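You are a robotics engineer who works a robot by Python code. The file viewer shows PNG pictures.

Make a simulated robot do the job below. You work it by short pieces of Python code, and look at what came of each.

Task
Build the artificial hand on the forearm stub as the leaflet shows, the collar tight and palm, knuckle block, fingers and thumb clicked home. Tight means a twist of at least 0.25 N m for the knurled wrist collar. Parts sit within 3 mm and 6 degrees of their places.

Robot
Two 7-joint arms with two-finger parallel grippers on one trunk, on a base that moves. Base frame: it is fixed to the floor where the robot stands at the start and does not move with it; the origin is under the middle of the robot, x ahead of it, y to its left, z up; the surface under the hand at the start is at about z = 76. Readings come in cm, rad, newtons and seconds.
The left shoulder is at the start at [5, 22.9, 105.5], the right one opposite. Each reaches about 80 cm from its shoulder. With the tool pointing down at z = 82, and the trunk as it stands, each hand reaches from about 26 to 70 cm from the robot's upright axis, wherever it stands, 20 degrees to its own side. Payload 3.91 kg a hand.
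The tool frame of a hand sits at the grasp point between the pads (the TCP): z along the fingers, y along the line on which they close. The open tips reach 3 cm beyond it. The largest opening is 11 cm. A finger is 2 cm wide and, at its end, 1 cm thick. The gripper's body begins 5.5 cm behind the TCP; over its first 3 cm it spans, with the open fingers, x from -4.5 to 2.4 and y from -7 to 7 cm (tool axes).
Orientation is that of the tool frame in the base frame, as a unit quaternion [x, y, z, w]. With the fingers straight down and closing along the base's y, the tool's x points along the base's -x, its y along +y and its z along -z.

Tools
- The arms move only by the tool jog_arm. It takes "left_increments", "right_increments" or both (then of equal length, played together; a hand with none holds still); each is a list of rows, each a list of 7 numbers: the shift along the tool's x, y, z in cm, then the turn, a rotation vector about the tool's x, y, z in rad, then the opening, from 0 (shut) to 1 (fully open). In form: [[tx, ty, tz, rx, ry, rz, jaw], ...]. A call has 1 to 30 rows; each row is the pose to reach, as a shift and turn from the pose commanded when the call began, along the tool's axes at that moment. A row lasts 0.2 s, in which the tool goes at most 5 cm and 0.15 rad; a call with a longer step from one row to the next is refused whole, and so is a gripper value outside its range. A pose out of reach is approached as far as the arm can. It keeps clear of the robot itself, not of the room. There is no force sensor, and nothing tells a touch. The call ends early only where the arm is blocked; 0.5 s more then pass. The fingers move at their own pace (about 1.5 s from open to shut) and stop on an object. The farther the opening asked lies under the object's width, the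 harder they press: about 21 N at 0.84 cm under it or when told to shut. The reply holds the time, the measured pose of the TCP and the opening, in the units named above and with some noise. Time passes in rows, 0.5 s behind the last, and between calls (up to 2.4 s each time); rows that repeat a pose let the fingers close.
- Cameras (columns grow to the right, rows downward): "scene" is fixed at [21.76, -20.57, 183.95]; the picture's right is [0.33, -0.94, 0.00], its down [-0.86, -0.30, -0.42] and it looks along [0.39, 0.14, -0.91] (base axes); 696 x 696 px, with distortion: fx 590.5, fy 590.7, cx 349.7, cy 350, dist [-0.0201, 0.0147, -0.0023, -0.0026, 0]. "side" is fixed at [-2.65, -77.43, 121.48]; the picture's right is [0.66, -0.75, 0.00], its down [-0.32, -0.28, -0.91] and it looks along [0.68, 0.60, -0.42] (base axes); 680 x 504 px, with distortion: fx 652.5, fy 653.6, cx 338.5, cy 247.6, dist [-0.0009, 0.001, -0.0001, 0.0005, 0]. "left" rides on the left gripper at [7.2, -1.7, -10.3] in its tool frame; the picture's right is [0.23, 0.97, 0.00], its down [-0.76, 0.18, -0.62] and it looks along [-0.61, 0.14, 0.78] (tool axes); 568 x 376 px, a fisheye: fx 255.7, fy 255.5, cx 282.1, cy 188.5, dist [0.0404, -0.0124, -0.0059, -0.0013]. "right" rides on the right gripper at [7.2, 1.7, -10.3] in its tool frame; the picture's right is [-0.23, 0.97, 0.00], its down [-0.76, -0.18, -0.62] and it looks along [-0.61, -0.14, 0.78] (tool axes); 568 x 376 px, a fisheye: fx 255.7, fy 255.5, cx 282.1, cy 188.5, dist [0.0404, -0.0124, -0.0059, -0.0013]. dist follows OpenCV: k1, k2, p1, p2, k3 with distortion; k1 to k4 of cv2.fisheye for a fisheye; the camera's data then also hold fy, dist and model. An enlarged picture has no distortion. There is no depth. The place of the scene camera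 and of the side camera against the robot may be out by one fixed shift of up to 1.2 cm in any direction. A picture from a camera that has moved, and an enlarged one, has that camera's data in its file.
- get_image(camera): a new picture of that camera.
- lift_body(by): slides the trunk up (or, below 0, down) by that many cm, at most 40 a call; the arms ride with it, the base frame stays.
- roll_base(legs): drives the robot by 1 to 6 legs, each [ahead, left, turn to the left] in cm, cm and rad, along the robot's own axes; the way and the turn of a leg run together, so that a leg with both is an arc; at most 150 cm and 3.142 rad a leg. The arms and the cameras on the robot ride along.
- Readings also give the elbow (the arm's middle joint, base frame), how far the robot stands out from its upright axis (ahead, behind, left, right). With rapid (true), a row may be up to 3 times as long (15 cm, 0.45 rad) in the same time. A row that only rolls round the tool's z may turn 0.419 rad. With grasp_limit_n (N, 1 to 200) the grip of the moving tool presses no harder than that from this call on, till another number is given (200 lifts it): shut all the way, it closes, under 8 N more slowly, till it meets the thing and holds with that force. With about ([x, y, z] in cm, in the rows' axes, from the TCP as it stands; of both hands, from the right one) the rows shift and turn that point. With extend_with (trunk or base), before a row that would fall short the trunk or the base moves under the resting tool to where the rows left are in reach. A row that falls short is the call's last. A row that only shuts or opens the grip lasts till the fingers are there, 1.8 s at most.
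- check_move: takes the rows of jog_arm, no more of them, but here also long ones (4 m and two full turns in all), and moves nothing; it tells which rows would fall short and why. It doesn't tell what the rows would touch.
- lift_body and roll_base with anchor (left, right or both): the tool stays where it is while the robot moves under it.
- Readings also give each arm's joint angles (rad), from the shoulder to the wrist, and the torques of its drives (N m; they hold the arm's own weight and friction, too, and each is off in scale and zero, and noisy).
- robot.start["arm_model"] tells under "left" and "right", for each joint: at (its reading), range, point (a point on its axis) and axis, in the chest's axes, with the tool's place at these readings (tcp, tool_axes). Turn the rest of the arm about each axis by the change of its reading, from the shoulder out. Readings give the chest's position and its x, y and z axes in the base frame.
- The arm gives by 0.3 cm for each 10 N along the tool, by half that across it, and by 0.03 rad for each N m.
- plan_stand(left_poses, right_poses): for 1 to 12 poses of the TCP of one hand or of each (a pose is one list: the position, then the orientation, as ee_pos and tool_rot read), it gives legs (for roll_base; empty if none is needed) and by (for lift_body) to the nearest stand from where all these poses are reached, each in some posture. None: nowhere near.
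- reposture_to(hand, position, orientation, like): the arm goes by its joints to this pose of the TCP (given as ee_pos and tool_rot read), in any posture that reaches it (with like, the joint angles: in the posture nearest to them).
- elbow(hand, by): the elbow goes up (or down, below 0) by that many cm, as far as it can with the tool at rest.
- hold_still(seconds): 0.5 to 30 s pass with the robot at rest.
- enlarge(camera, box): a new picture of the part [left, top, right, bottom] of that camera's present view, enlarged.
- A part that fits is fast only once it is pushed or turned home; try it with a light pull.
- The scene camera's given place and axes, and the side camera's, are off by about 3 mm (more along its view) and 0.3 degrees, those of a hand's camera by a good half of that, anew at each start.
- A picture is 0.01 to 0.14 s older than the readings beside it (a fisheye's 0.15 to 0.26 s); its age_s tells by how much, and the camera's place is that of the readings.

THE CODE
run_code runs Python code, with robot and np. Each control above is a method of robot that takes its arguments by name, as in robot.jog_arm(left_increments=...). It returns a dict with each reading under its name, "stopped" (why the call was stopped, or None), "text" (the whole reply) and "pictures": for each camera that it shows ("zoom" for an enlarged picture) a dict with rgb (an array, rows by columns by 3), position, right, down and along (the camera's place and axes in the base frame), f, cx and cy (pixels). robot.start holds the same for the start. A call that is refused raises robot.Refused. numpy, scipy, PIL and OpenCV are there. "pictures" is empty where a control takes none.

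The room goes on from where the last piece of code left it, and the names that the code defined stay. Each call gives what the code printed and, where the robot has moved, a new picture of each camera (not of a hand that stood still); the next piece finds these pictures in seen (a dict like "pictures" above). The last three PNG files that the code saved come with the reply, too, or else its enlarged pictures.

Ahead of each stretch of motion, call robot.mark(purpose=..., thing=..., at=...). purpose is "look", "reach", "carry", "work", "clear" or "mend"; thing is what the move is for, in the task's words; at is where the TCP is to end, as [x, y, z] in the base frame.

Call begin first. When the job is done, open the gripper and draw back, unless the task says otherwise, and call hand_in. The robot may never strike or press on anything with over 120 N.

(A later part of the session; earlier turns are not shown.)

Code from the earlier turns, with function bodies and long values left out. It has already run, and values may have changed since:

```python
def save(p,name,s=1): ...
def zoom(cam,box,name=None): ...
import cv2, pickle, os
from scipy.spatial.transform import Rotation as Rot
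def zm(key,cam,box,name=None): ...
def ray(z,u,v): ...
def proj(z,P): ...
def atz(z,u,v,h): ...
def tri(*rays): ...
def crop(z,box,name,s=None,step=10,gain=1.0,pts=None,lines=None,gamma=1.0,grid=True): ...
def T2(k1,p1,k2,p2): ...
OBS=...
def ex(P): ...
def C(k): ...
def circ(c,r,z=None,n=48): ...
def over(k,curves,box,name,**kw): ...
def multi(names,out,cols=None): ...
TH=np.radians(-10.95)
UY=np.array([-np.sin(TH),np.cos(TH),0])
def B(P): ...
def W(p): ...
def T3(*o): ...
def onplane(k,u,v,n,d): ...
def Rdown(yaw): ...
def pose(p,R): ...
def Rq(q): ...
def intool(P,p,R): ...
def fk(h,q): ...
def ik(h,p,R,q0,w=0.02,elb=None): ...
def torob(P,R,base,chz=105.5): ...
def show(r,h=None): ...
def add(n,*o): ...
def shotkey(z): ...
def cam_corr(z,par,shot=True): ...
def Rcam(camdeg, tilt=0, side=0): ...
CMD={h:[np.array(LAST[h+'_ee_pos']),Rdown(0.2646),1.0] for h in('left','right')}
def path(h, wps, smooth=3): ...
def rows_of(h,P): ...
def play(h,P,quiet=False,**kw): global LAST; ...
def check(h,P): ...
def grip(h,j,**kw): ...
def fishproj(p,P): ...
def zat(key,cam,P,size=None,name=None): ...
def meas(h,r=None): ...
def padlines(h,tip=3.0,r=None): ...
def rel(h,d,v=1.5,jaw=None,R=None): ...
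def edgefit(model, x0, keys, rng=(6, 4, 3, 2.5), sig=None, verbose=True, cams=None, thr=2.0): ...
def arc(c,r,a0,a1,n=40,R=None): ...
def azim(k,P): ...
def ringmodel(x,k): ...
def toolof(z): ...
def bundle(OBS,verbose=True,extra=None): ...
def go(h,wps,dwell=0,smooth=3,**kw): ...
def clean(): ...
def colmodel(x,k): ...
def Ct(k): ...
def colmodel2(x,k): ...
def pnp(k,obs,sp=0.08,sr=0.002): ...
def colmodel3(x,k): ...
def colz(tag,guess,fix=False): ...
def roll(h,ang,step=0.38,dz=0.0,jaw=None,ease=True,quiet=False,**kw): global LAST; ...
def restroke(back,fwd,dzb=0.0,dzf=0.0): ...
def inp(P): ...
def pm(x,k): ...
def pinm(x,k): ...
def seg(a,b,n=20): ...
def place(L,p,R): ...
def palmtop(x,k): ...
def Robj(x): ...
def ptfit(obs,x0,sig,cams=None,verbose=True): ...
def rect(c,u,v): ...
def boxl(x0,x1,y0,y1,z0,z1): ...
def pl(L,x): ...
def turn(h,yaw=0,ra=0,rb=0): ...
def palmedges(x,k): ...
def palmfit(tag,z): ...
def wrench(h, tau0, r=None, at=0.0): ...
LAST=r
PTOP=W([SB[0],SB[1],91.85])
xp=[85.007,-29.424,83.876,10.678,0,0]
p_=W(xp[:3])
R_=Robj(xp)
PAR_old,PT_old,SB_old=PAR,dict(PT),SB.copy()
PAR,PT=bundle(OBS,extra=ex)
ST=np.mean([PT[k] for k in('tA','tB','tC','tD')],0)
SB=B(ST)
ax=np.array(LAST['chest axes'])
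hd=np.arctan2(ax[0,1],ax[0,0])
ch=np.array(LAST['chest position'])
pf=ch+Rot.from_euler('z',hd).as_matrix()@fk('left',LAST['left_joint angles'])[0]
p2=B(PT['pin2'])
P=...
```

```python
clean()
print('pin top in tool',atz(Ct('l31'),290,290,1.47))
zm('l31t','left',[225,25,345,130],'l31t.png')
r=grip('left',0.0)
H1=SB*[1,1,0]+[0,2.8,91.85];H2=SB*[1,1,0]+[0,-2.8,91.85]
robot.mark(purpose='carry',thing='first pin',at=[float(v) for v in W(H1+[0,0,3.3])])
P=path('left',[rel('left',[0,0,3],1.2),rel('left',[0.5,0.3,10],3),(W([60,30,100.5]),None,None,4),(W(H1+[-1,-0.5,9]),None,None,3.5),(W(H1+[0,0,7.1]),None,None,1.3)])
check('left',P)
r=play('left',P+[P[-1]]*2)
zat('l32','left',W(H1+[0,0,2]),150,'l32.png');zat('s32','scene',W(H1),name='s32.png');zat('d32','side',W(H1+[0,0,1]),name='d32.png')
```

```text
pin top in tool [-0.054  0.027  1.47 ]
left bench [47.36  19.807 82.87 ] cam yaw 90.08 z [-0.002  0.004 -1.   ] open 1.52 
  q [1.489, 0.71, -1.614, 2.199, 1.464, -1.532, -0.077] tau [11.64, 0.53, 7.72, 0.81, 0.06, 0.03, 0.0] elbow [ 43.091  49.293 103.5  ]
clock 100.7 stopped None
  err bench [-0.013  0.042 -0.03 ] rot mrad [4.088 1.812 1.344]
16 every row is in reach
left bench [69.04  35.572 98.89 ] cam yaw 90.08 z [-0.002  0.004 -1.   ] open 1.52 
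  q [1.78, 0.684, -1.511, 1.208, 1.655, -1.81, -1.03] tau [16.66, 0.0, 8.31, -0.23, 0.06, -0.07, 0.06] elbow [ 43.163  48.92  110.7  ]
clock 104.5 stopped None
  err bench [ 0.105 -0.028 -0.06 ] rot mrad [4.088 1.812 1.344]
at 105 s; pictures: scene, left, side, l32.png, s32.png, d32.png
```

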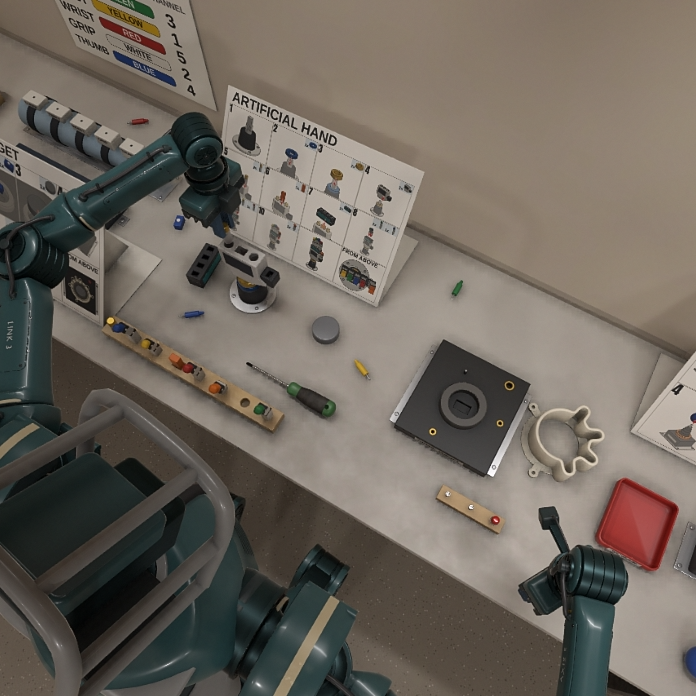

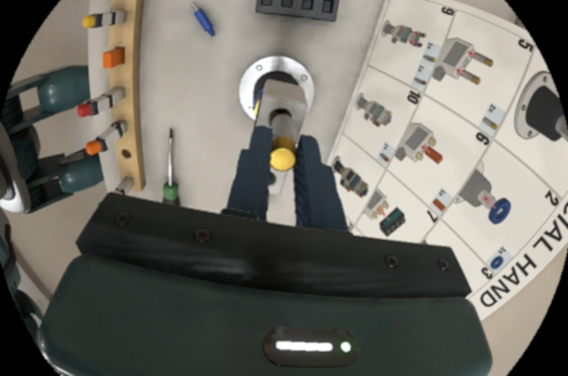

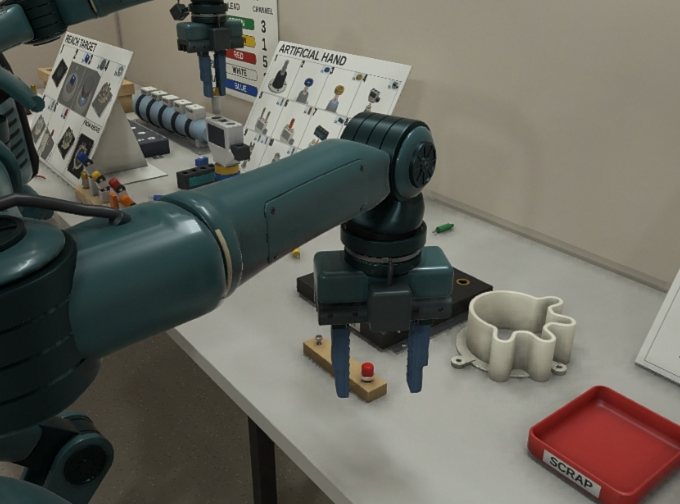

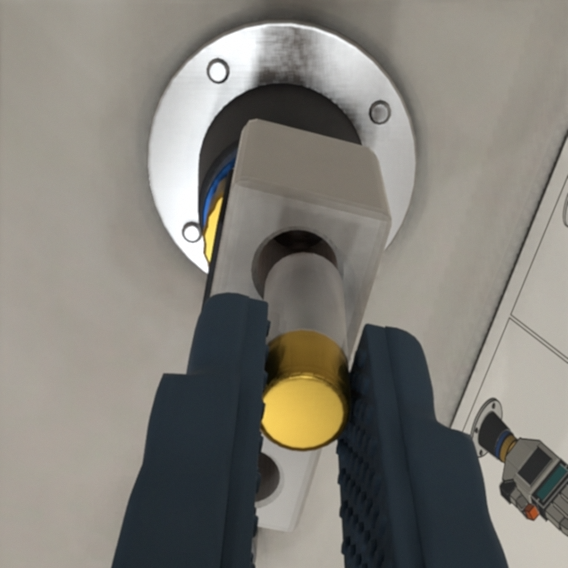

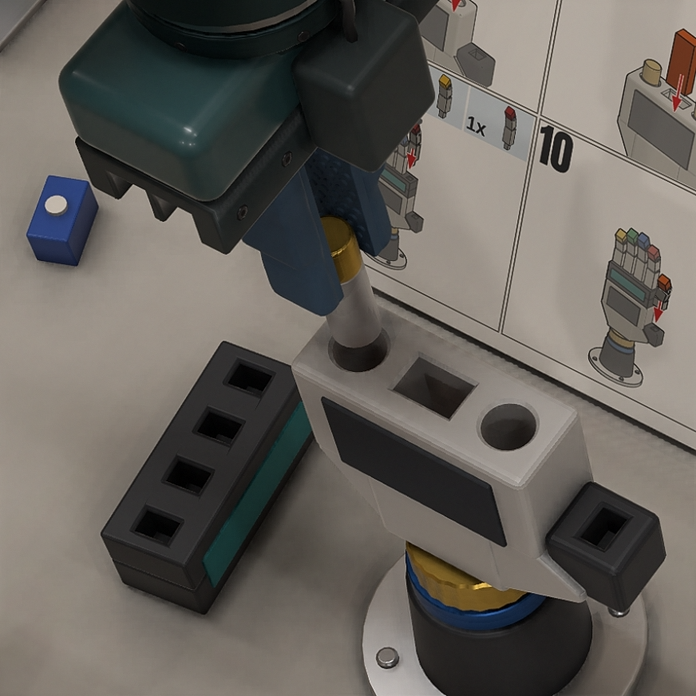

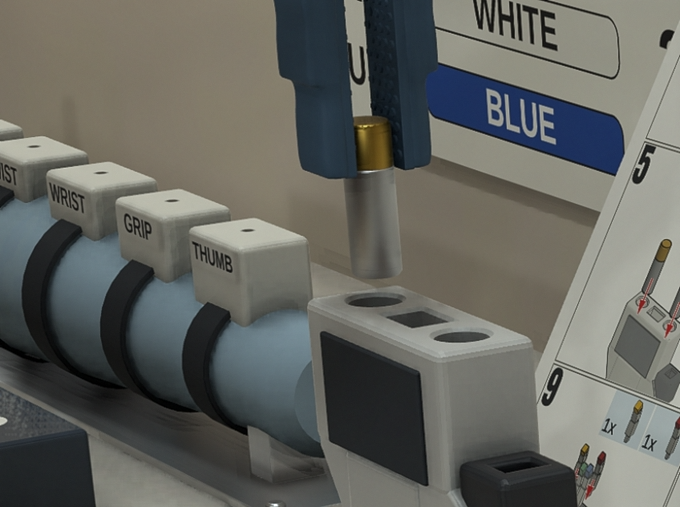

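```python
clean()
def cylsil(p,R,r,z0,z1,k,n=20):
    d=C(k)['position']-p;d=d@R;a=np.arctan2(d[1],d[0]);dist=np.hypot(d[0],d[1]);da=np.arccos(r/dist)
    return [p+seg([r*np.cos(a+s*da),r*np.sin(a+s*da),z0],[r*np.cos(a+s*da),r*np.sin(a+s*da),z1],n)@R.T for s in(-1,1)]
def pinmodel(x,k):
    p=W(x[:3]);R=Robj([0,0,0,0,x[3],x[4]]);a=azim(k,p)
    return cylsil(p,R,0.8,0.3,2.2 if k[0]!='d' else 3.0,k)+[arc(p+R[:,2]*0.04,0.78,a-55,a+55,24)]
def holemodel(x,k):
    p=W(x[:3]);a=azim(k,p)
    return [arc(p,0.955,a-50,a+50,24)]
def palmcheck(keys,x0=None):
    def m(x,k):
        a=azim(k,PTOP)-np.degrees(TH)
        L=[arc([0,s*2.8,0],0.955,a-45,a+45,20) for s in(-1,1)]
        return pl(L,[*x,0,0,0])
    return edgefit(m,[SB[0],SB[1],91.85],keys,rng=(3,2),sig=[.3,.3,.3])
pnp('l32',[(PT['fs1'],218,71.5),(PT['fs4'],379.5,113),(PT['fs2'],191.5,232.5)])
for ks in(['s32','d32'],['l32','d32'],['s32','d32','l32']):
    x=edgefit(pinmodel,[H1[0]+.1,H1[1],92.7,0,0],ks,rng=(8,5,3,2),sig=[1,1,1,1,1]);print(ks,'pin - hole',x[:3]-H1)
x1=[SB[0],SB[1],91.85,0,0,0];TOPL=[rect([0,0,0],[.8,0,0],[0,1.17,0])]+[circ([0,s*2.8,0],0.96) for s in(-1,1)]
over('s32',pinmodel(x,'s32')+pl(TOPL,x1),[300,240,480,420],'a.png',s=4,grid=False,gamma=.8)
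over('d32',pinmodel(x,'d32')+pl(TOPL,x1),[310,170,490,350],'b.png',s=4,grid=False,gamma=.8)
multi(['a.png','b.png'],'m1.png')
over('l32',pinmodel(x,'l32')+pl(TOPL,x1),[210,190,400,460],'m2.png',s=3,grid=False,gamma=.8)
```

```text
pnp [-0.079 -0.022 -0.026] [ 0.121  1.46  -0.576] [-0.6 -0.5 -0.7  0.9  1.  -0.5]
fit [69.124 35.637 92.643  0.006 -0.235] median px 0.24 n 118
['s32', 'd32'] pin - hole [0.189 0.037 0.793]
fit [69.068 35.559 92.66   0.475 -0.057] median px 0.21 n 116
['l32', 'd32'] pin - hole [ 0.132 -0.041  0.81 ]
fit [69.069 35.567 92.673  0.488 -0.135] median px 0.26 n 168
['s32', 'd32', 'l32'] pin - hole [ 0.134 -0.033  0.823]
at 105 s; pictures: m1.png, m2.png
```

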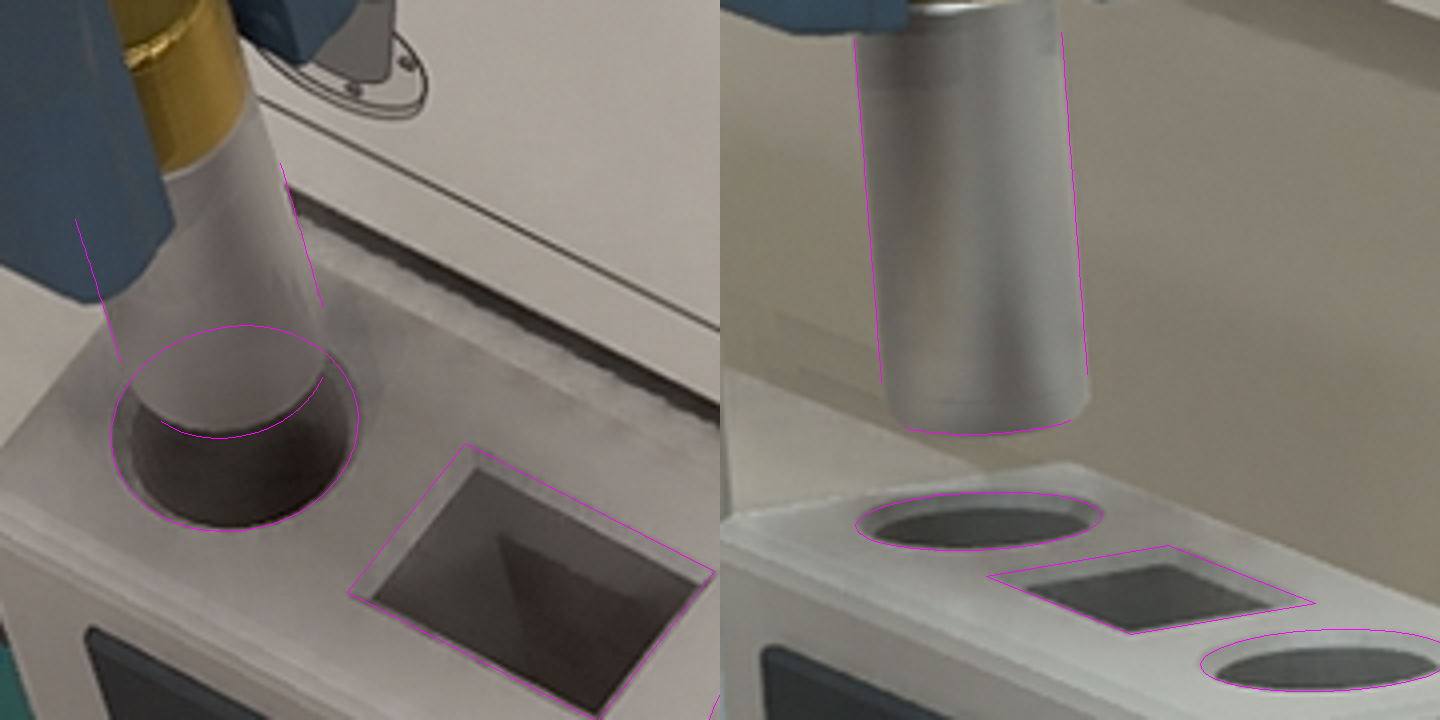

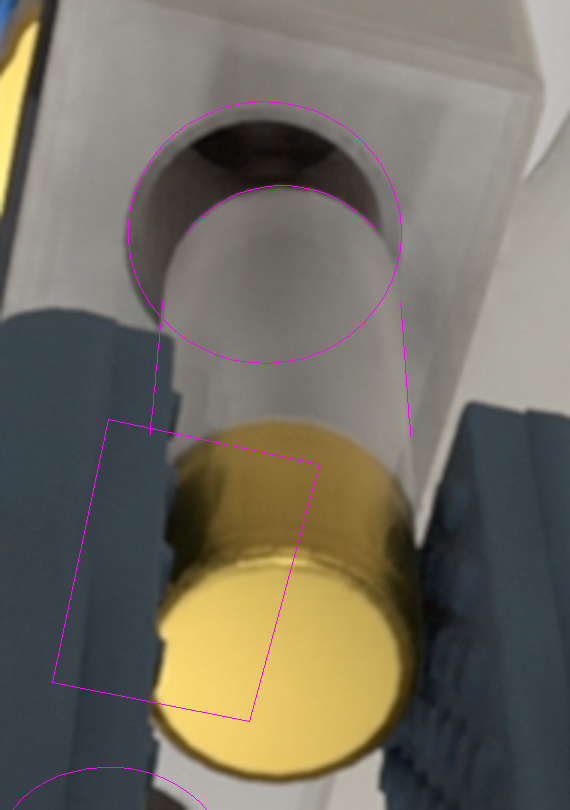

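```python
clean()
TAUL=LAST['left_joint torques']
r=go('left',[rel('left',[-0.15,0.0,-0.5],0.3),rel('left',[-0.15,0.0,-1.7],0.4)],smooth=1)
F=wrench('left',TAUL,at=6);print('F',F)
if F[2]<4:
    r=go('left',[rel('left',[np.clip(F[0]*0.025,-.1,.1),np.clip(F[1]*0.025,-.1,.1),-2.2],0.6)],smooth=2)
    print('F',wrench('left',TAUL,at=6))
zat('d33','side',W(H1+[0,0,1]),name='d33.png')
```

```text
left bench [68.829 35.45  97.25 ] cam yaw 90.08 z [ 0.001  0.004 -1.   ] open 1.52 
  q [1.747, 0.705, -1.511, 1.253, 1.641, -1.778, -1.011] tau [14.86, -0.13, 7.83, 0.43, 0.42, -0.22, 0.06] elbow [ 42.955  49.735 109.86 ]
clock 106.0 stopped None
  err bench [ 0.044 -0.151  0.   ] rot mrad [ 4.358 -1.003  1.344]
F [1.294 0.969 2.652]
left bench [68.871 35.549 95.04 ] cam yaw 90.08 z [ 0.003  0.003 -1.   ] open 1.52 
  q [1.733, 0.721, -1.55, 1.278, 1.648, -1.724, -1.005] tau [13.99, 0.34, 6.9, 0.47, 0.59, -0.76, 0.0] elbow [ 42.774  49.934 109.11 ]
clock 107.2 stopped None
  err bench [ 0.054 -0.075 -0.01 ] rot mrad [ 3.085 -2.545  1.344]
F [3.462 0.338 3.966]
at 107 s; pictures: scene, left, side, d33.png
```

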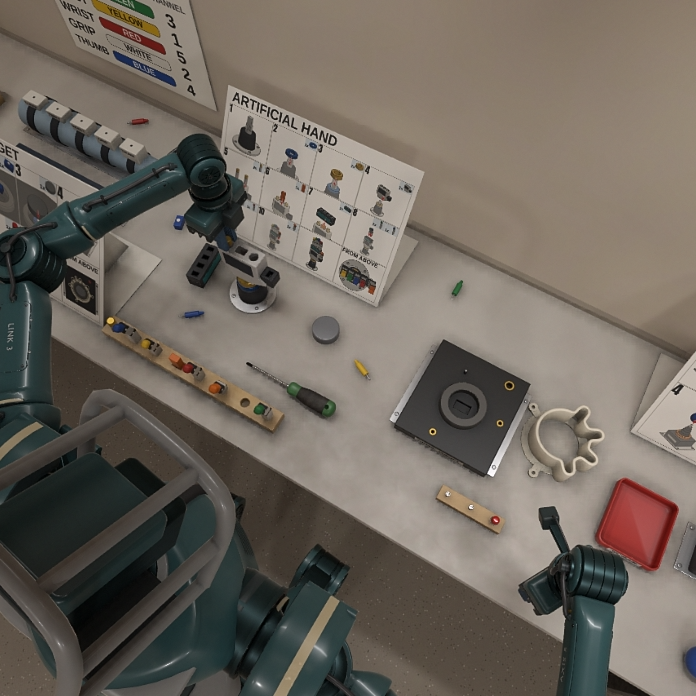

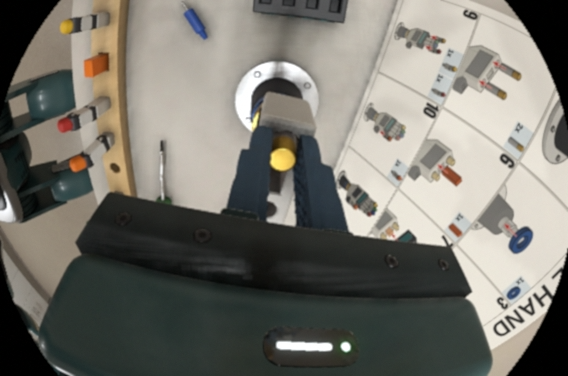

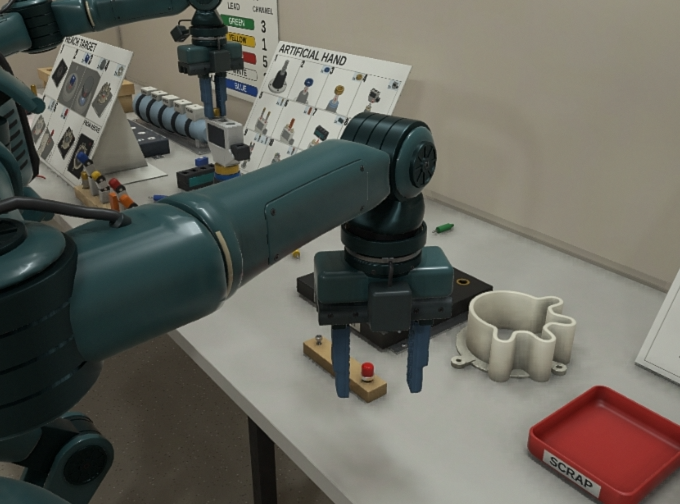

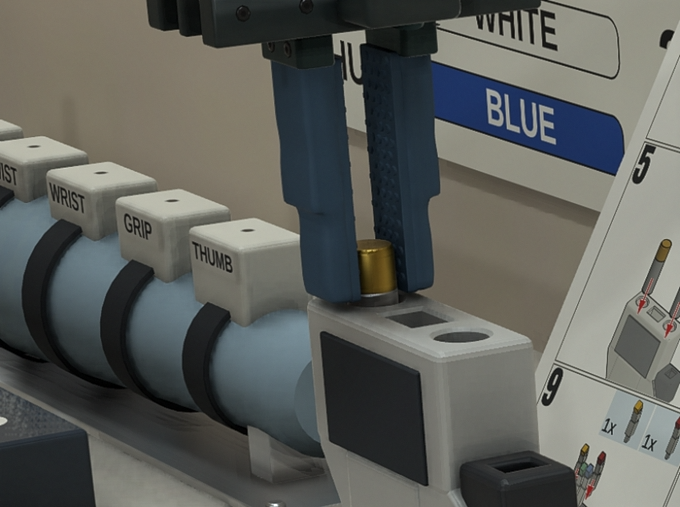

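```python
clean()
p1=B(PT['pin1'])
robot.mark(purpose='clear',thing='first pin',at=[float(v) for v in W(H1+[0,0,6.5])])
r=grip('left',0.3,quiet=True)
robot.mark(purpose='reach',thing='second pin',at=[float(v) for v in W([p1[0],p1[1],82.9])])
P=path('left',[rel('left',[0,0,4],2.0),(W([52,46,98.5]),None,None,4.2),(W([p1[0],p1[1]-0.3,92]),None,None,3.5),(W([p1[0],p1[1],87]),None,None,2.2),(W([p1[0],p1[1],82.92]),None,None,1.5)])
check('left',P)
r=play('left',P+[P[-1]])
zat('l34','left',PT['pin1'],130,'l34.png');zat('d34','side',W(H1),name='d34.png')
```

```text
17 every row is in reach
left bench [47.425 51.058 82.83 ] cam yaw 90.08 z [ 0.003  0.003 -1.   ] open 3.3 
  q [1.499, 1.602, -1.621, 2.04, 1.515, -1.461, -1.126] tau [6.03, 1.2, 8.56, 0.41, -0.03, 0.06, -0.05] elbow [ 19.517  61.955 105.32 ]
clock 111.7 stopped None
  err bench [ 0.008  0.107 -0.09 ] rot mrad [ 3.085 -2.545  1.344]
at 112 s; pictures: scene, left, side, l34.png, d34.png
```

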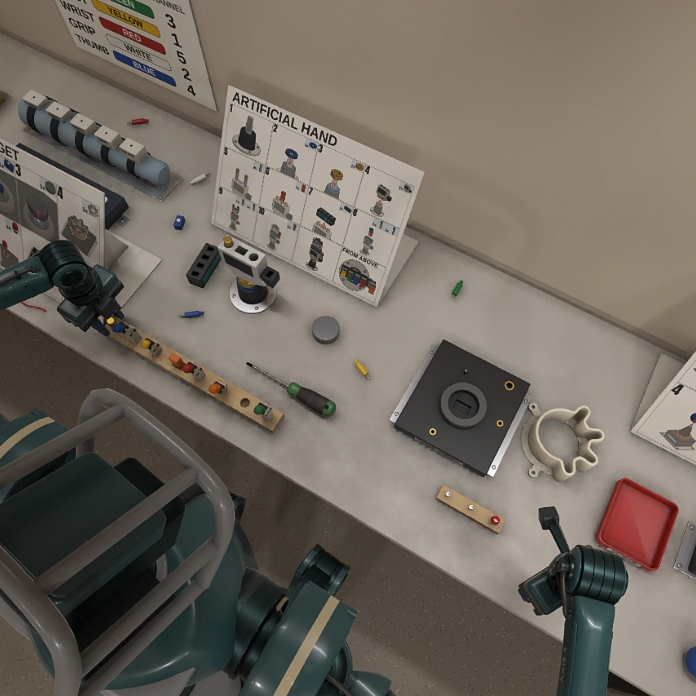

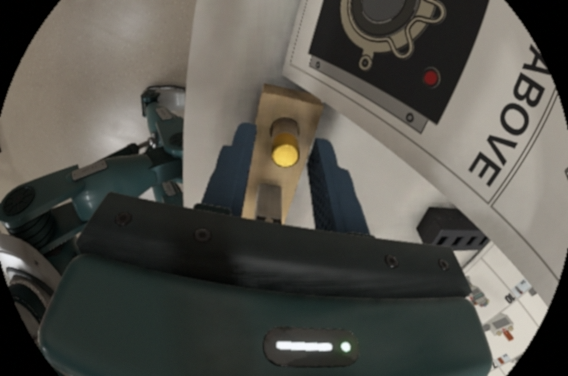

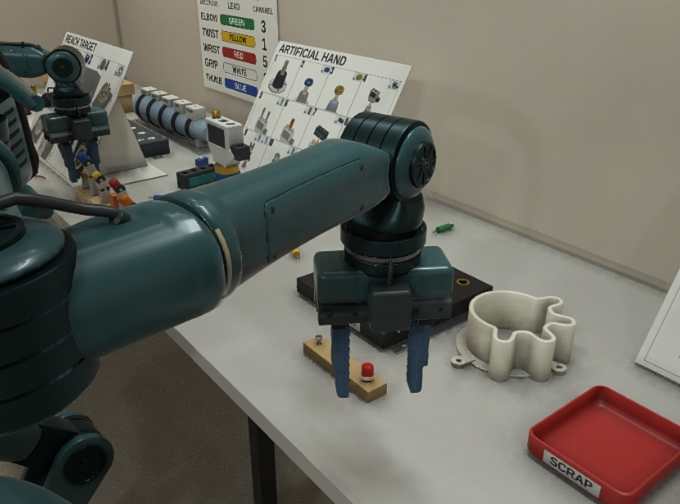

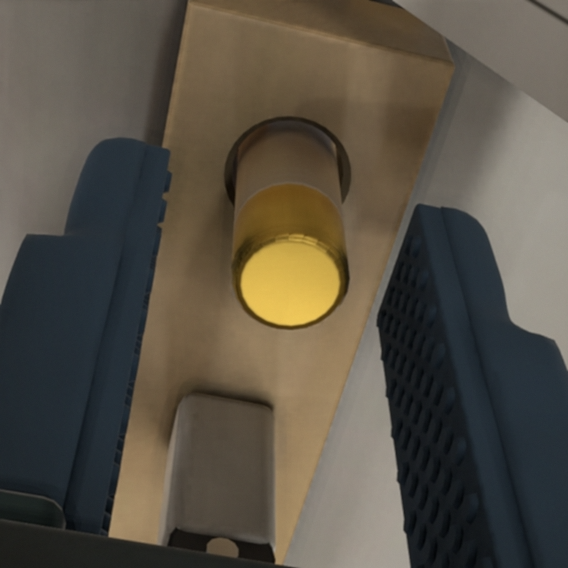

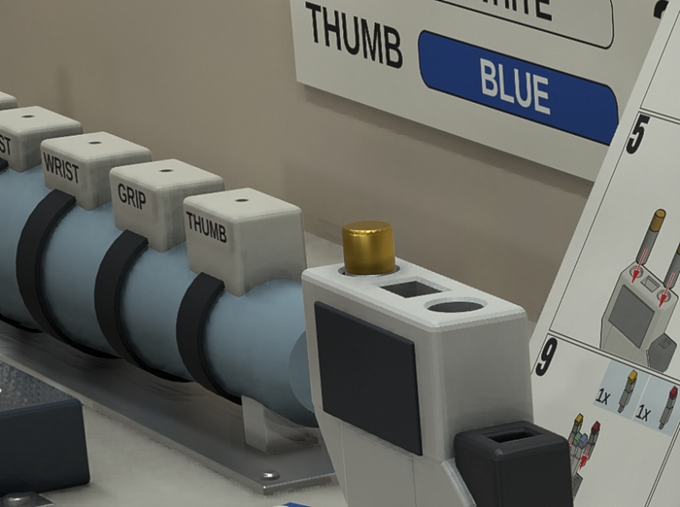

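```python
clean()
t=atz(Ct('l34'),290,282,1.47);print('pin top in tool',t)
print('pin 1 top',B(onplane('d34',368,227,UY,H1[1])))
r=grip('left',0.0)
robot.mark(purpose='carry',thing='second pin',at=[float(v) for v in W(H2+[0,0,3.2])])
P=path('left',[rel('left',[0,0,3],1.2),rel('left',[0,-0.7,10],3),(W([53,43,100.5]),None,None,4),(W(H2+[-2,0.5,9.5]),None,None,4),(W(H2+[-0.1,-0.05-t[0],7.0]),None,None,1.3)])
check('left',P)
r=play('left',P+[P[-1]]*2);TAUL=r['left_joint torques']
def views(tag,P,hsize=150):
    zat('l'+tag,'left',W(P+[0,0,2]),hsize,'l.png');zat('s'+tag,'scene',W(P),name='s.png');zat('d'+tag,'side',W(P+[0,0,1]),name='d.png')
views('35',H2)
def pinmodel(x,k):
    p=W(x[:3]);R=Robj([0,0,0,0,x[3],x[4]]);a=azim(k,p)
    return cylsil(p,R,0.8,0.3,2.2 if k[0]!='d' else 3.0,k)+[arc(p+R[:,2]*(0.0 if k[0]=='d' else 0.15),0.66 if k[0]=='d' else 0.8,a-55,a+55,24)]
for t_,H in(('32',H1),('35',H2)):
    x=edgefit(pinmodel,[H[0],H[1],92.6,0,0],['s'+t_,'d'+t_],rng=(8,5,3,2),sig=[1,1,1,1,1]);print('pin - hole',x[:3]-H)
def trio(tag,L,P,half=90,s=4,hb=(190,170,400,460)):
    for k,n in(('s','a.png'),('d','b.png')):
        c=proj(C(k+tag),W(P)).astype(int);over(k+tag,L(k+tag),[c[0]-half,c[1]-half-20,c[0]+half,c[1]+half-20],n,s=s,grid=False,gamma=.8)
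    multi(['a.png','b.png'],'m1.png')
    over('l'+tag,L('l'+tag),hb,'m2.png',s=3,grid=False,gamma=.8)
    for n in('s.png','d.png'):
        if os.path.exists(n): os.remove(n)
trio('35',lambda k:pinmodel(x,k)+pl(TOPL,x1),H2)
```

```text
pin top in tool [0.229 0.083 1.47 ]
pin 1 top [69.04  35.6   93.201]
left bench [47.452 51.074 82.83 ] cam yaw 90.08 z [ 0.003  0.003 -1.   ] open 1.49 
  q [1.499, 1.602, -1.62, 2.04, 1.513, -1.459, -1.126] tau [5.71, 0.92, 8.14, 0.56, 0.1, -0.1, 0.02] elbow [ 19.517  61.955 105.32 ]
clock 112.5 stopped None
  err bench [ 0.035  0.123 -0.09 ] rot mrad [ 3.085 -2.545  1.344]
17 every row is in reach
left bench [68.946 29.687 98.78 ] cam yaw 89.99 z [-0.002  0.001 -1.   ] open 1.49 
  q [1.787, 0.586, -1.525, 1.243, 1.689, -1.787, -0.897] tau [15.69, -0.1, 8.22, -0.59, -0.12, 0.09, 0.02] elbow [ 44.507  46.185 111.28 ]
clock 116.4 stopped None
  err bench [ 0.111 -0.034 -0.07 ] rot mrad [ 1.274  1.544 -0.198]
fit [69.08  35.578 92.666 -0.409  0.219] median px 0.23 n 116
pin - hole [ 0.145 -0.022  0.816]
fit [68.767 29.635 92.468 -0.469 -0.245] median px 0.23 n 119
pin - hole [-0.168 -0.365  0.618]
at 116 s; pictures: scene, left, side, l.png, m1.png, m2.png
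```

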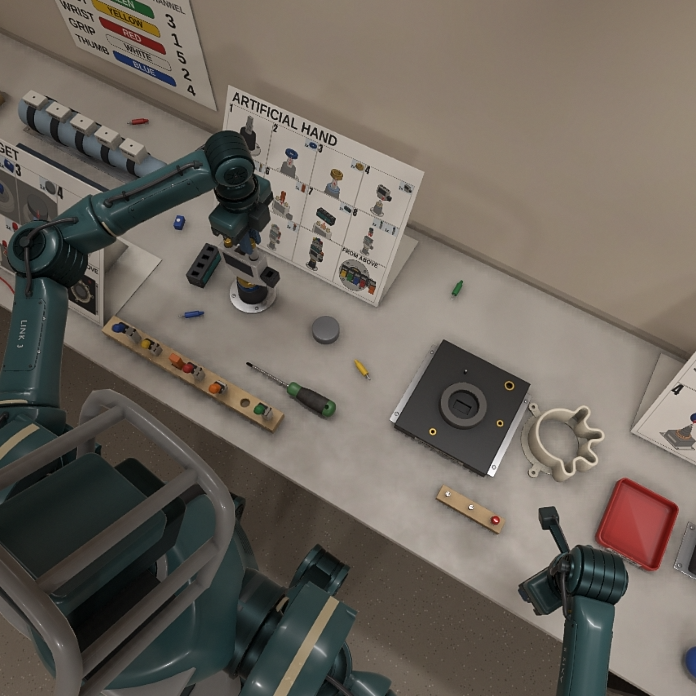

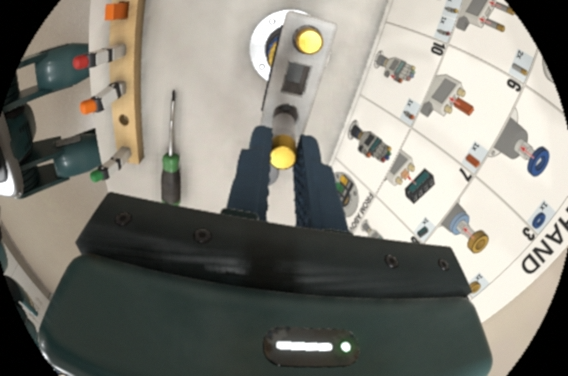

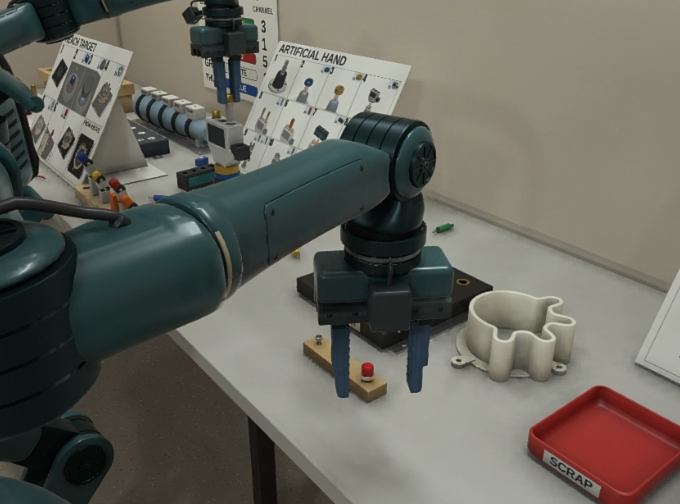

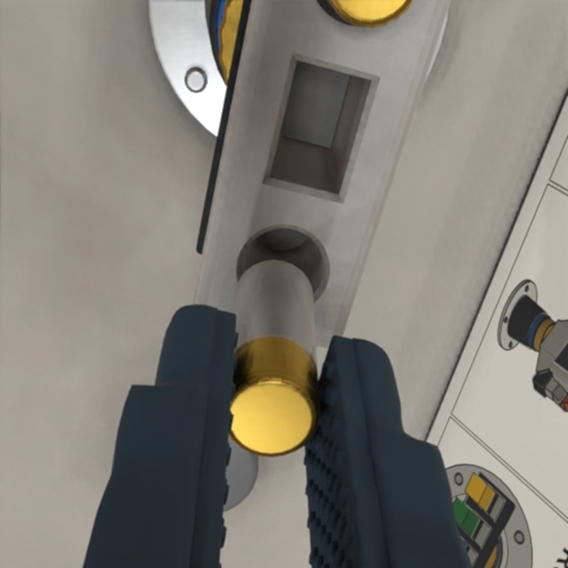

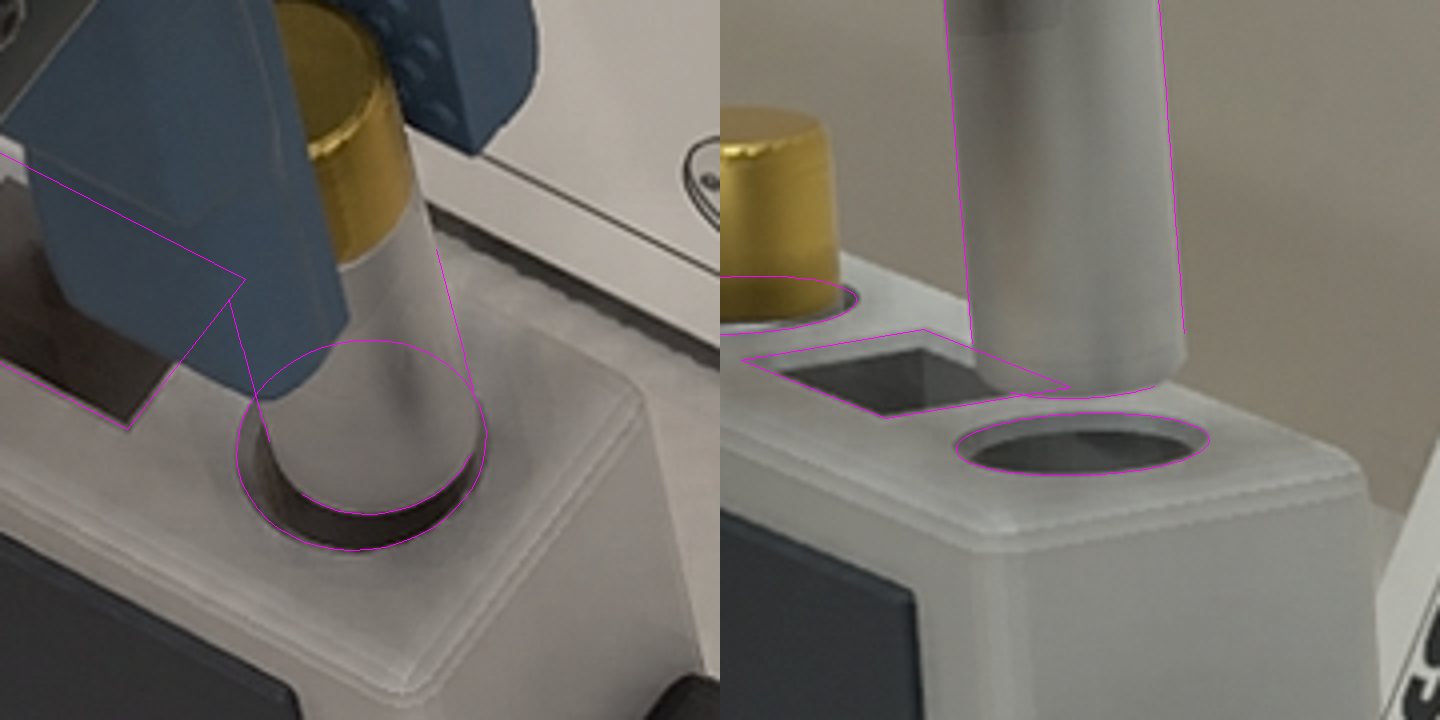

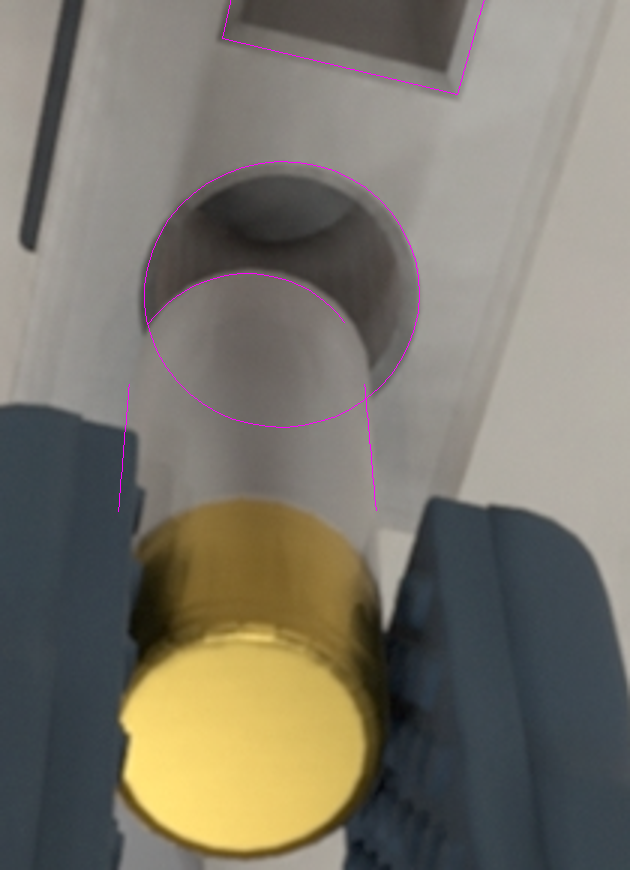

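```python
clean()
r=go('left',[rel('left',[0.15,0.33,-0.25],0.2),rel('left',[0.15,0.33,-1.5],0.4)],smooth=1)
F=wrench('left',TAUL,at=6);print('F',F)
if F[2]<4:
    r=go('left',[rel('left',[np.clip(F[0]*0.03,-.1,.1),np.clip(F[1]*0.03,-.1,.1),-2.28],0.6)],smooth=2)
    print('F',wrench('left',TAUL,at=6))
zat('d36','side',W(H2+[0,0,1]),name='d36.png')
```

```text
left bench [68.931 30.03  97.39 ] cam yaw 89.99 z [-0.002  0.001 -1.   ] open 1.49 
  q [1.761, 0.599, -1.527, 1.253, 1.674, -1.765, -0.901] tau [16.3, -0.01, 8.47, -0.81, -0.03, 0.03, 0.02] elbow [ 44.761  46.876 110.36 ]
clock 117.9 stopped None
  err bench [-0.055 -0.021  0.04 ] rot mrad [ 1.274  1.544 -0.198]
F [ 0.399  0.102 -1.164]
left bench [68.972 29.977 95.14 ] cam yaw 89.92 z [-0.002  0.001 -1.   ] open 1.49 
  q [1.721, 0.613, -1.532, 1.281, 1.653, -1.726, -0.894] tau [16.68, 0.28, 8.64, -0.75, 0.01, -0.04, 0.02] elbow [ 44.302  46.93  109.28 ]
clock 119.4 stopped None
  err bench [-0.026 -0.077  0.07 ] rot mrad [ 1.273  1.542 -1.471]
F [ 0.721  0.034 -1.966]
at 119 s; pictures: scene, left, side, d36.png
```

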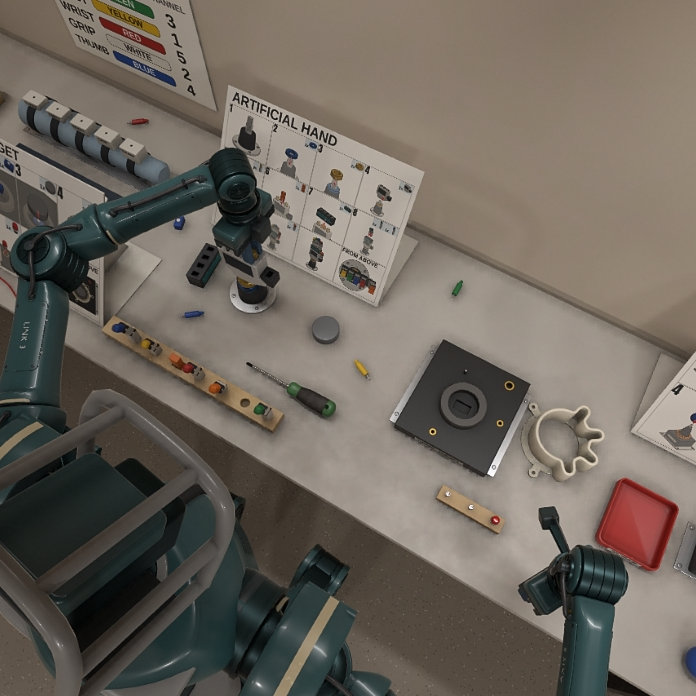

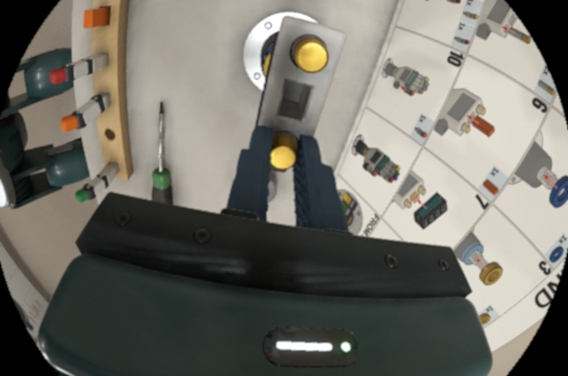

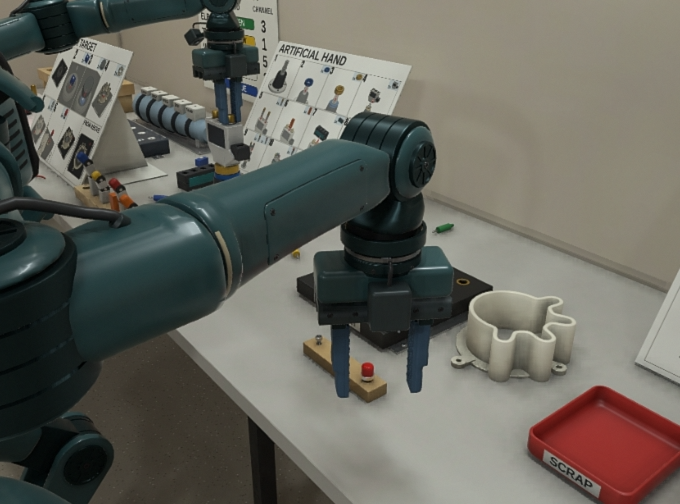

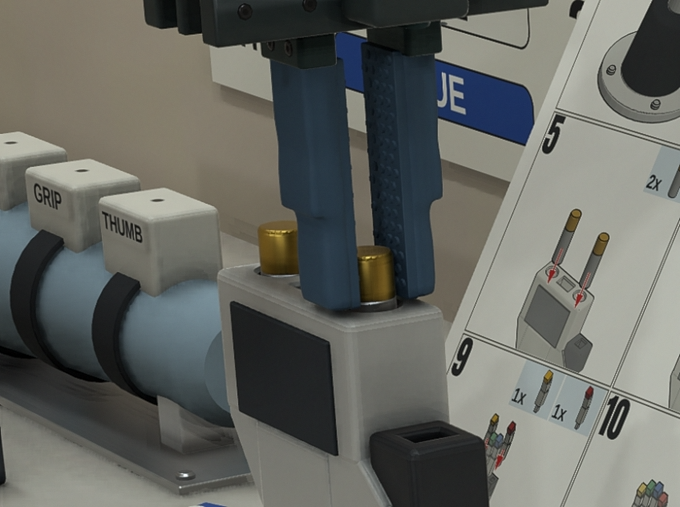

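```python
clean()
ky=B(np.mean([PT[k] for k in('kyFR','kyFL','kyBL','kyBR')],0));print(ky)
robot.mark(purpose='clear',thing='second pin',at=[float(v) for v in W(H2+[0,0,6.5])])
r=grip('left',0.28,quiet=True)
robot.mark(purpose='reach',thing='key',at=[float(v) for v in W([ky[0],ky[1],82.95])])
P=path('left',[rel('left',[0,0,3.5],2.0),(W([52,34.5,97]),None,None,4.2),(W([ky[0],ky[1],91]),None,None,3.5),(W([ky[0],ky[1],87]),None,None,2.2),(W([ky[0],ky[1],83.0]),None,None,1.5)])
check('left',P)
r=play('left',P+[P[-1]]*2)
zat('l37','left',W(ky),130,'l37.png');zat('d37','side',PTOP,name='d37.png')
```

```text
[47.411 35.402 81.277]
15 every row is in reach
left bench [47.372 35.434 83.03 ] cam yaw 89.92 z [-0.002  0.001 -1.   ] open 3.1 
  q [1.485, 1.255, -1.62, 2.26, 1.468, -1.489, -0.559] tau [9.14, 0.76, 7.81, 1.02, 0.06, -0.01, 0.01] elbow [ 30.123  59.78  104.75 ]
clock 123.4 stopped None
  err bench [-0.039  0.031  0.03 ] rot mrad [ 1.273  1.542 -1.471]
at 123 s; pictures: scene, left, side, l37.png, d37.png
```

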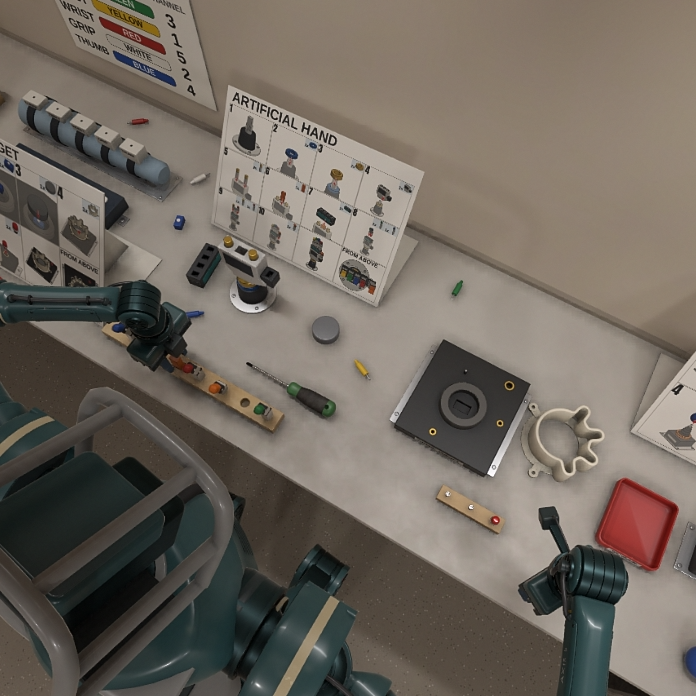

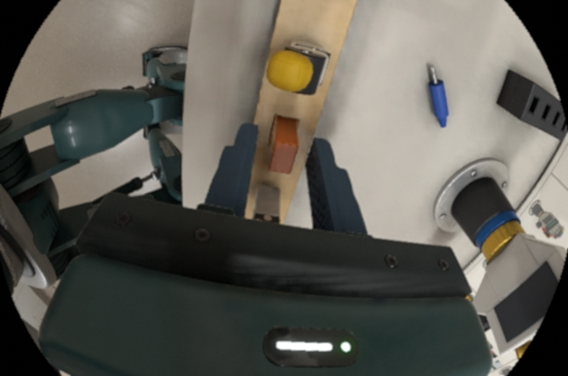

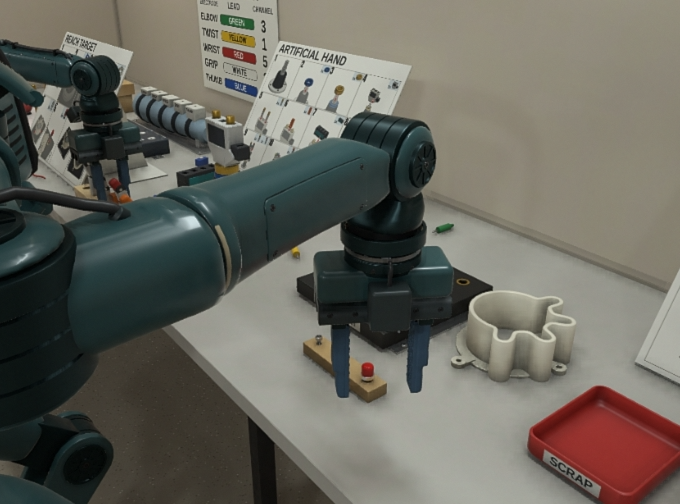

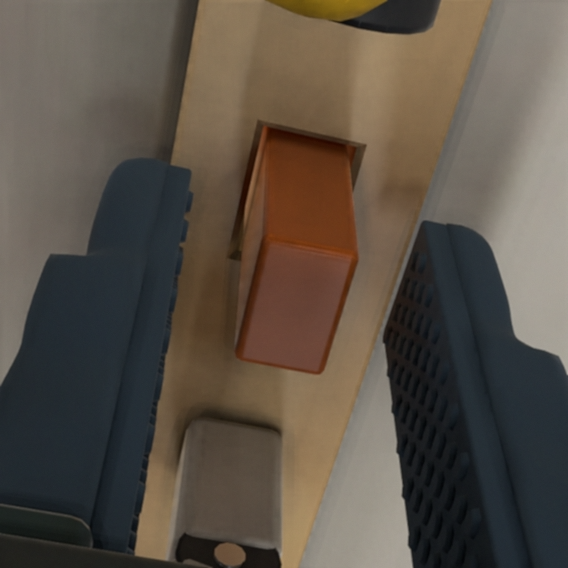

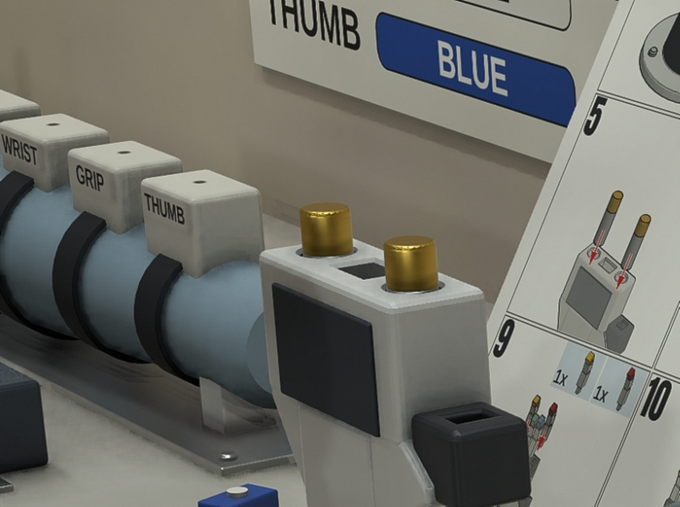

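```python
clean()
cs=[atz(Ct('l37'),u,v,1.7) for u,v in((266,238),(358,254),(323,375),(234,359))];print(np.array(cs),np.mean(cs,0));t=np.mean(cs,0)
zm('l37y','left',[245,25,345,115],'l37y.png')
r=grip('left',0.0)
SLT=SB*[1,1,0]+[0,0,91.85]
robot.mark(purpose='carry',thing='key',at=[float(v) for v in W(SLT+[0,0,3.2])])
P=path('left',[rel('left',[0,0,3],1.2),rel('left',[0.5,0,11],3),(W([58,34,101.5]),None,None,4),(W(SLT+[-1.5,0,10]),None,None,3.5),(W(SLT+[-0.03,-t[0],7.1]),None,None,1.3)])
check('left',P)
r=play('left',P+[P[-1]]*2);TAUL=r['left_joint torques']
views('38',SLT)
def boxsil(x,k,hx,hy,z1,zb=0.0,inset=0.03):
    p=W(x[:3]);R=Robj(x);d=(C(k)['position']-p)@R;sx,sy=np.sign(d[0]),np.sign(d[1]);hx-=inset;hy-=inset
    if abs(d[0])<hx: cn=[(-hx,sy*hy),(hx,sy*hy)];bot=[seg([-hx*.7,sy*hy,zb],[hx*.7,sy*hy,zb],12)]
    else: cn=[(-sx*hx,sy*hy),(sx*hx,-sy*hy)];bot=[seg([-hx*.6,sy*hy,zb],[hx*.6,sy*hy,zb],12),seg([sx*hx,-hy*.7,zb],[sx*hx,hy*.7,zb],12)]
    return place([seg([a,b,0.3],[a,b,z1]) for a,b in cn]+bot,p,R)
def keymodel(x,k): return boxsil(x,k,0.61,0.96,2.0 if k[0]!='d' else 3.0,zb=0.03)
x=edgefit(keymodel,[SLT[0],SLT[1],92.7,0,0,0],['s38','d38'],rng=(10,6,3,2),sig=[1,1,1,1,.7,.7]);print('key - slot',x[:3]-SLT)
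trio('38',lambda k:keymodel(x,k)+pl(TOPL,x1),SLT)
```

```text
[[ 0.875 -0.565  1.7  ]
 [ 0.922  0.636  1.7  ]
 [-1.027  0.671  1.7  ]
 [-1.046 -0.595  1.7  ]] [-0.069  0.037  1.7  ]
left bench [47.374 35.424 83.04 ] cam yaw 89.92 z [-0.002  0.001 -1.   ] open 1.23 
  q [1.485, 1.255, -1.62, 2.26, 1.468, -1.491, -0.559] tau [8.29, 0.64, 7.64, 0.85, 0.03, -0.02, 0.02] elbow [ 30.123  59.78  104.75 ]
clock 124.2 stopped None
  err bench [-0.037  0.022  0.04 ] rot mrad [ 1.273  1.542 -1.471]
16 every row is in reach
left bench [69.    32.936 98.96 ] cam yaw 89.92 z [-0.002  0.001 -1.   ] open 1.22 
  q [1.78, 0.648, -1.524, 1.234, 1.672, -1.791, -0.967] tau [16.33, -0.13, 8.31, -0.09, 0.04, 0.02, 0.05] elbow [ 43.857  47.862 111.26 ]
clock 127.9 stopped None
  err bench [0.095 0.067 0.01 ] rot mrad [ 1.273  1.542 -1.471]
fit [68.898 32.894 92.57   4.686  0.319 -0.169] median px 0.46 n 127
key - slot [-0.037  0.094  0.72 ]
at 128 s; pictures: scene, left, side, l.png, m1.png, m2.png
```

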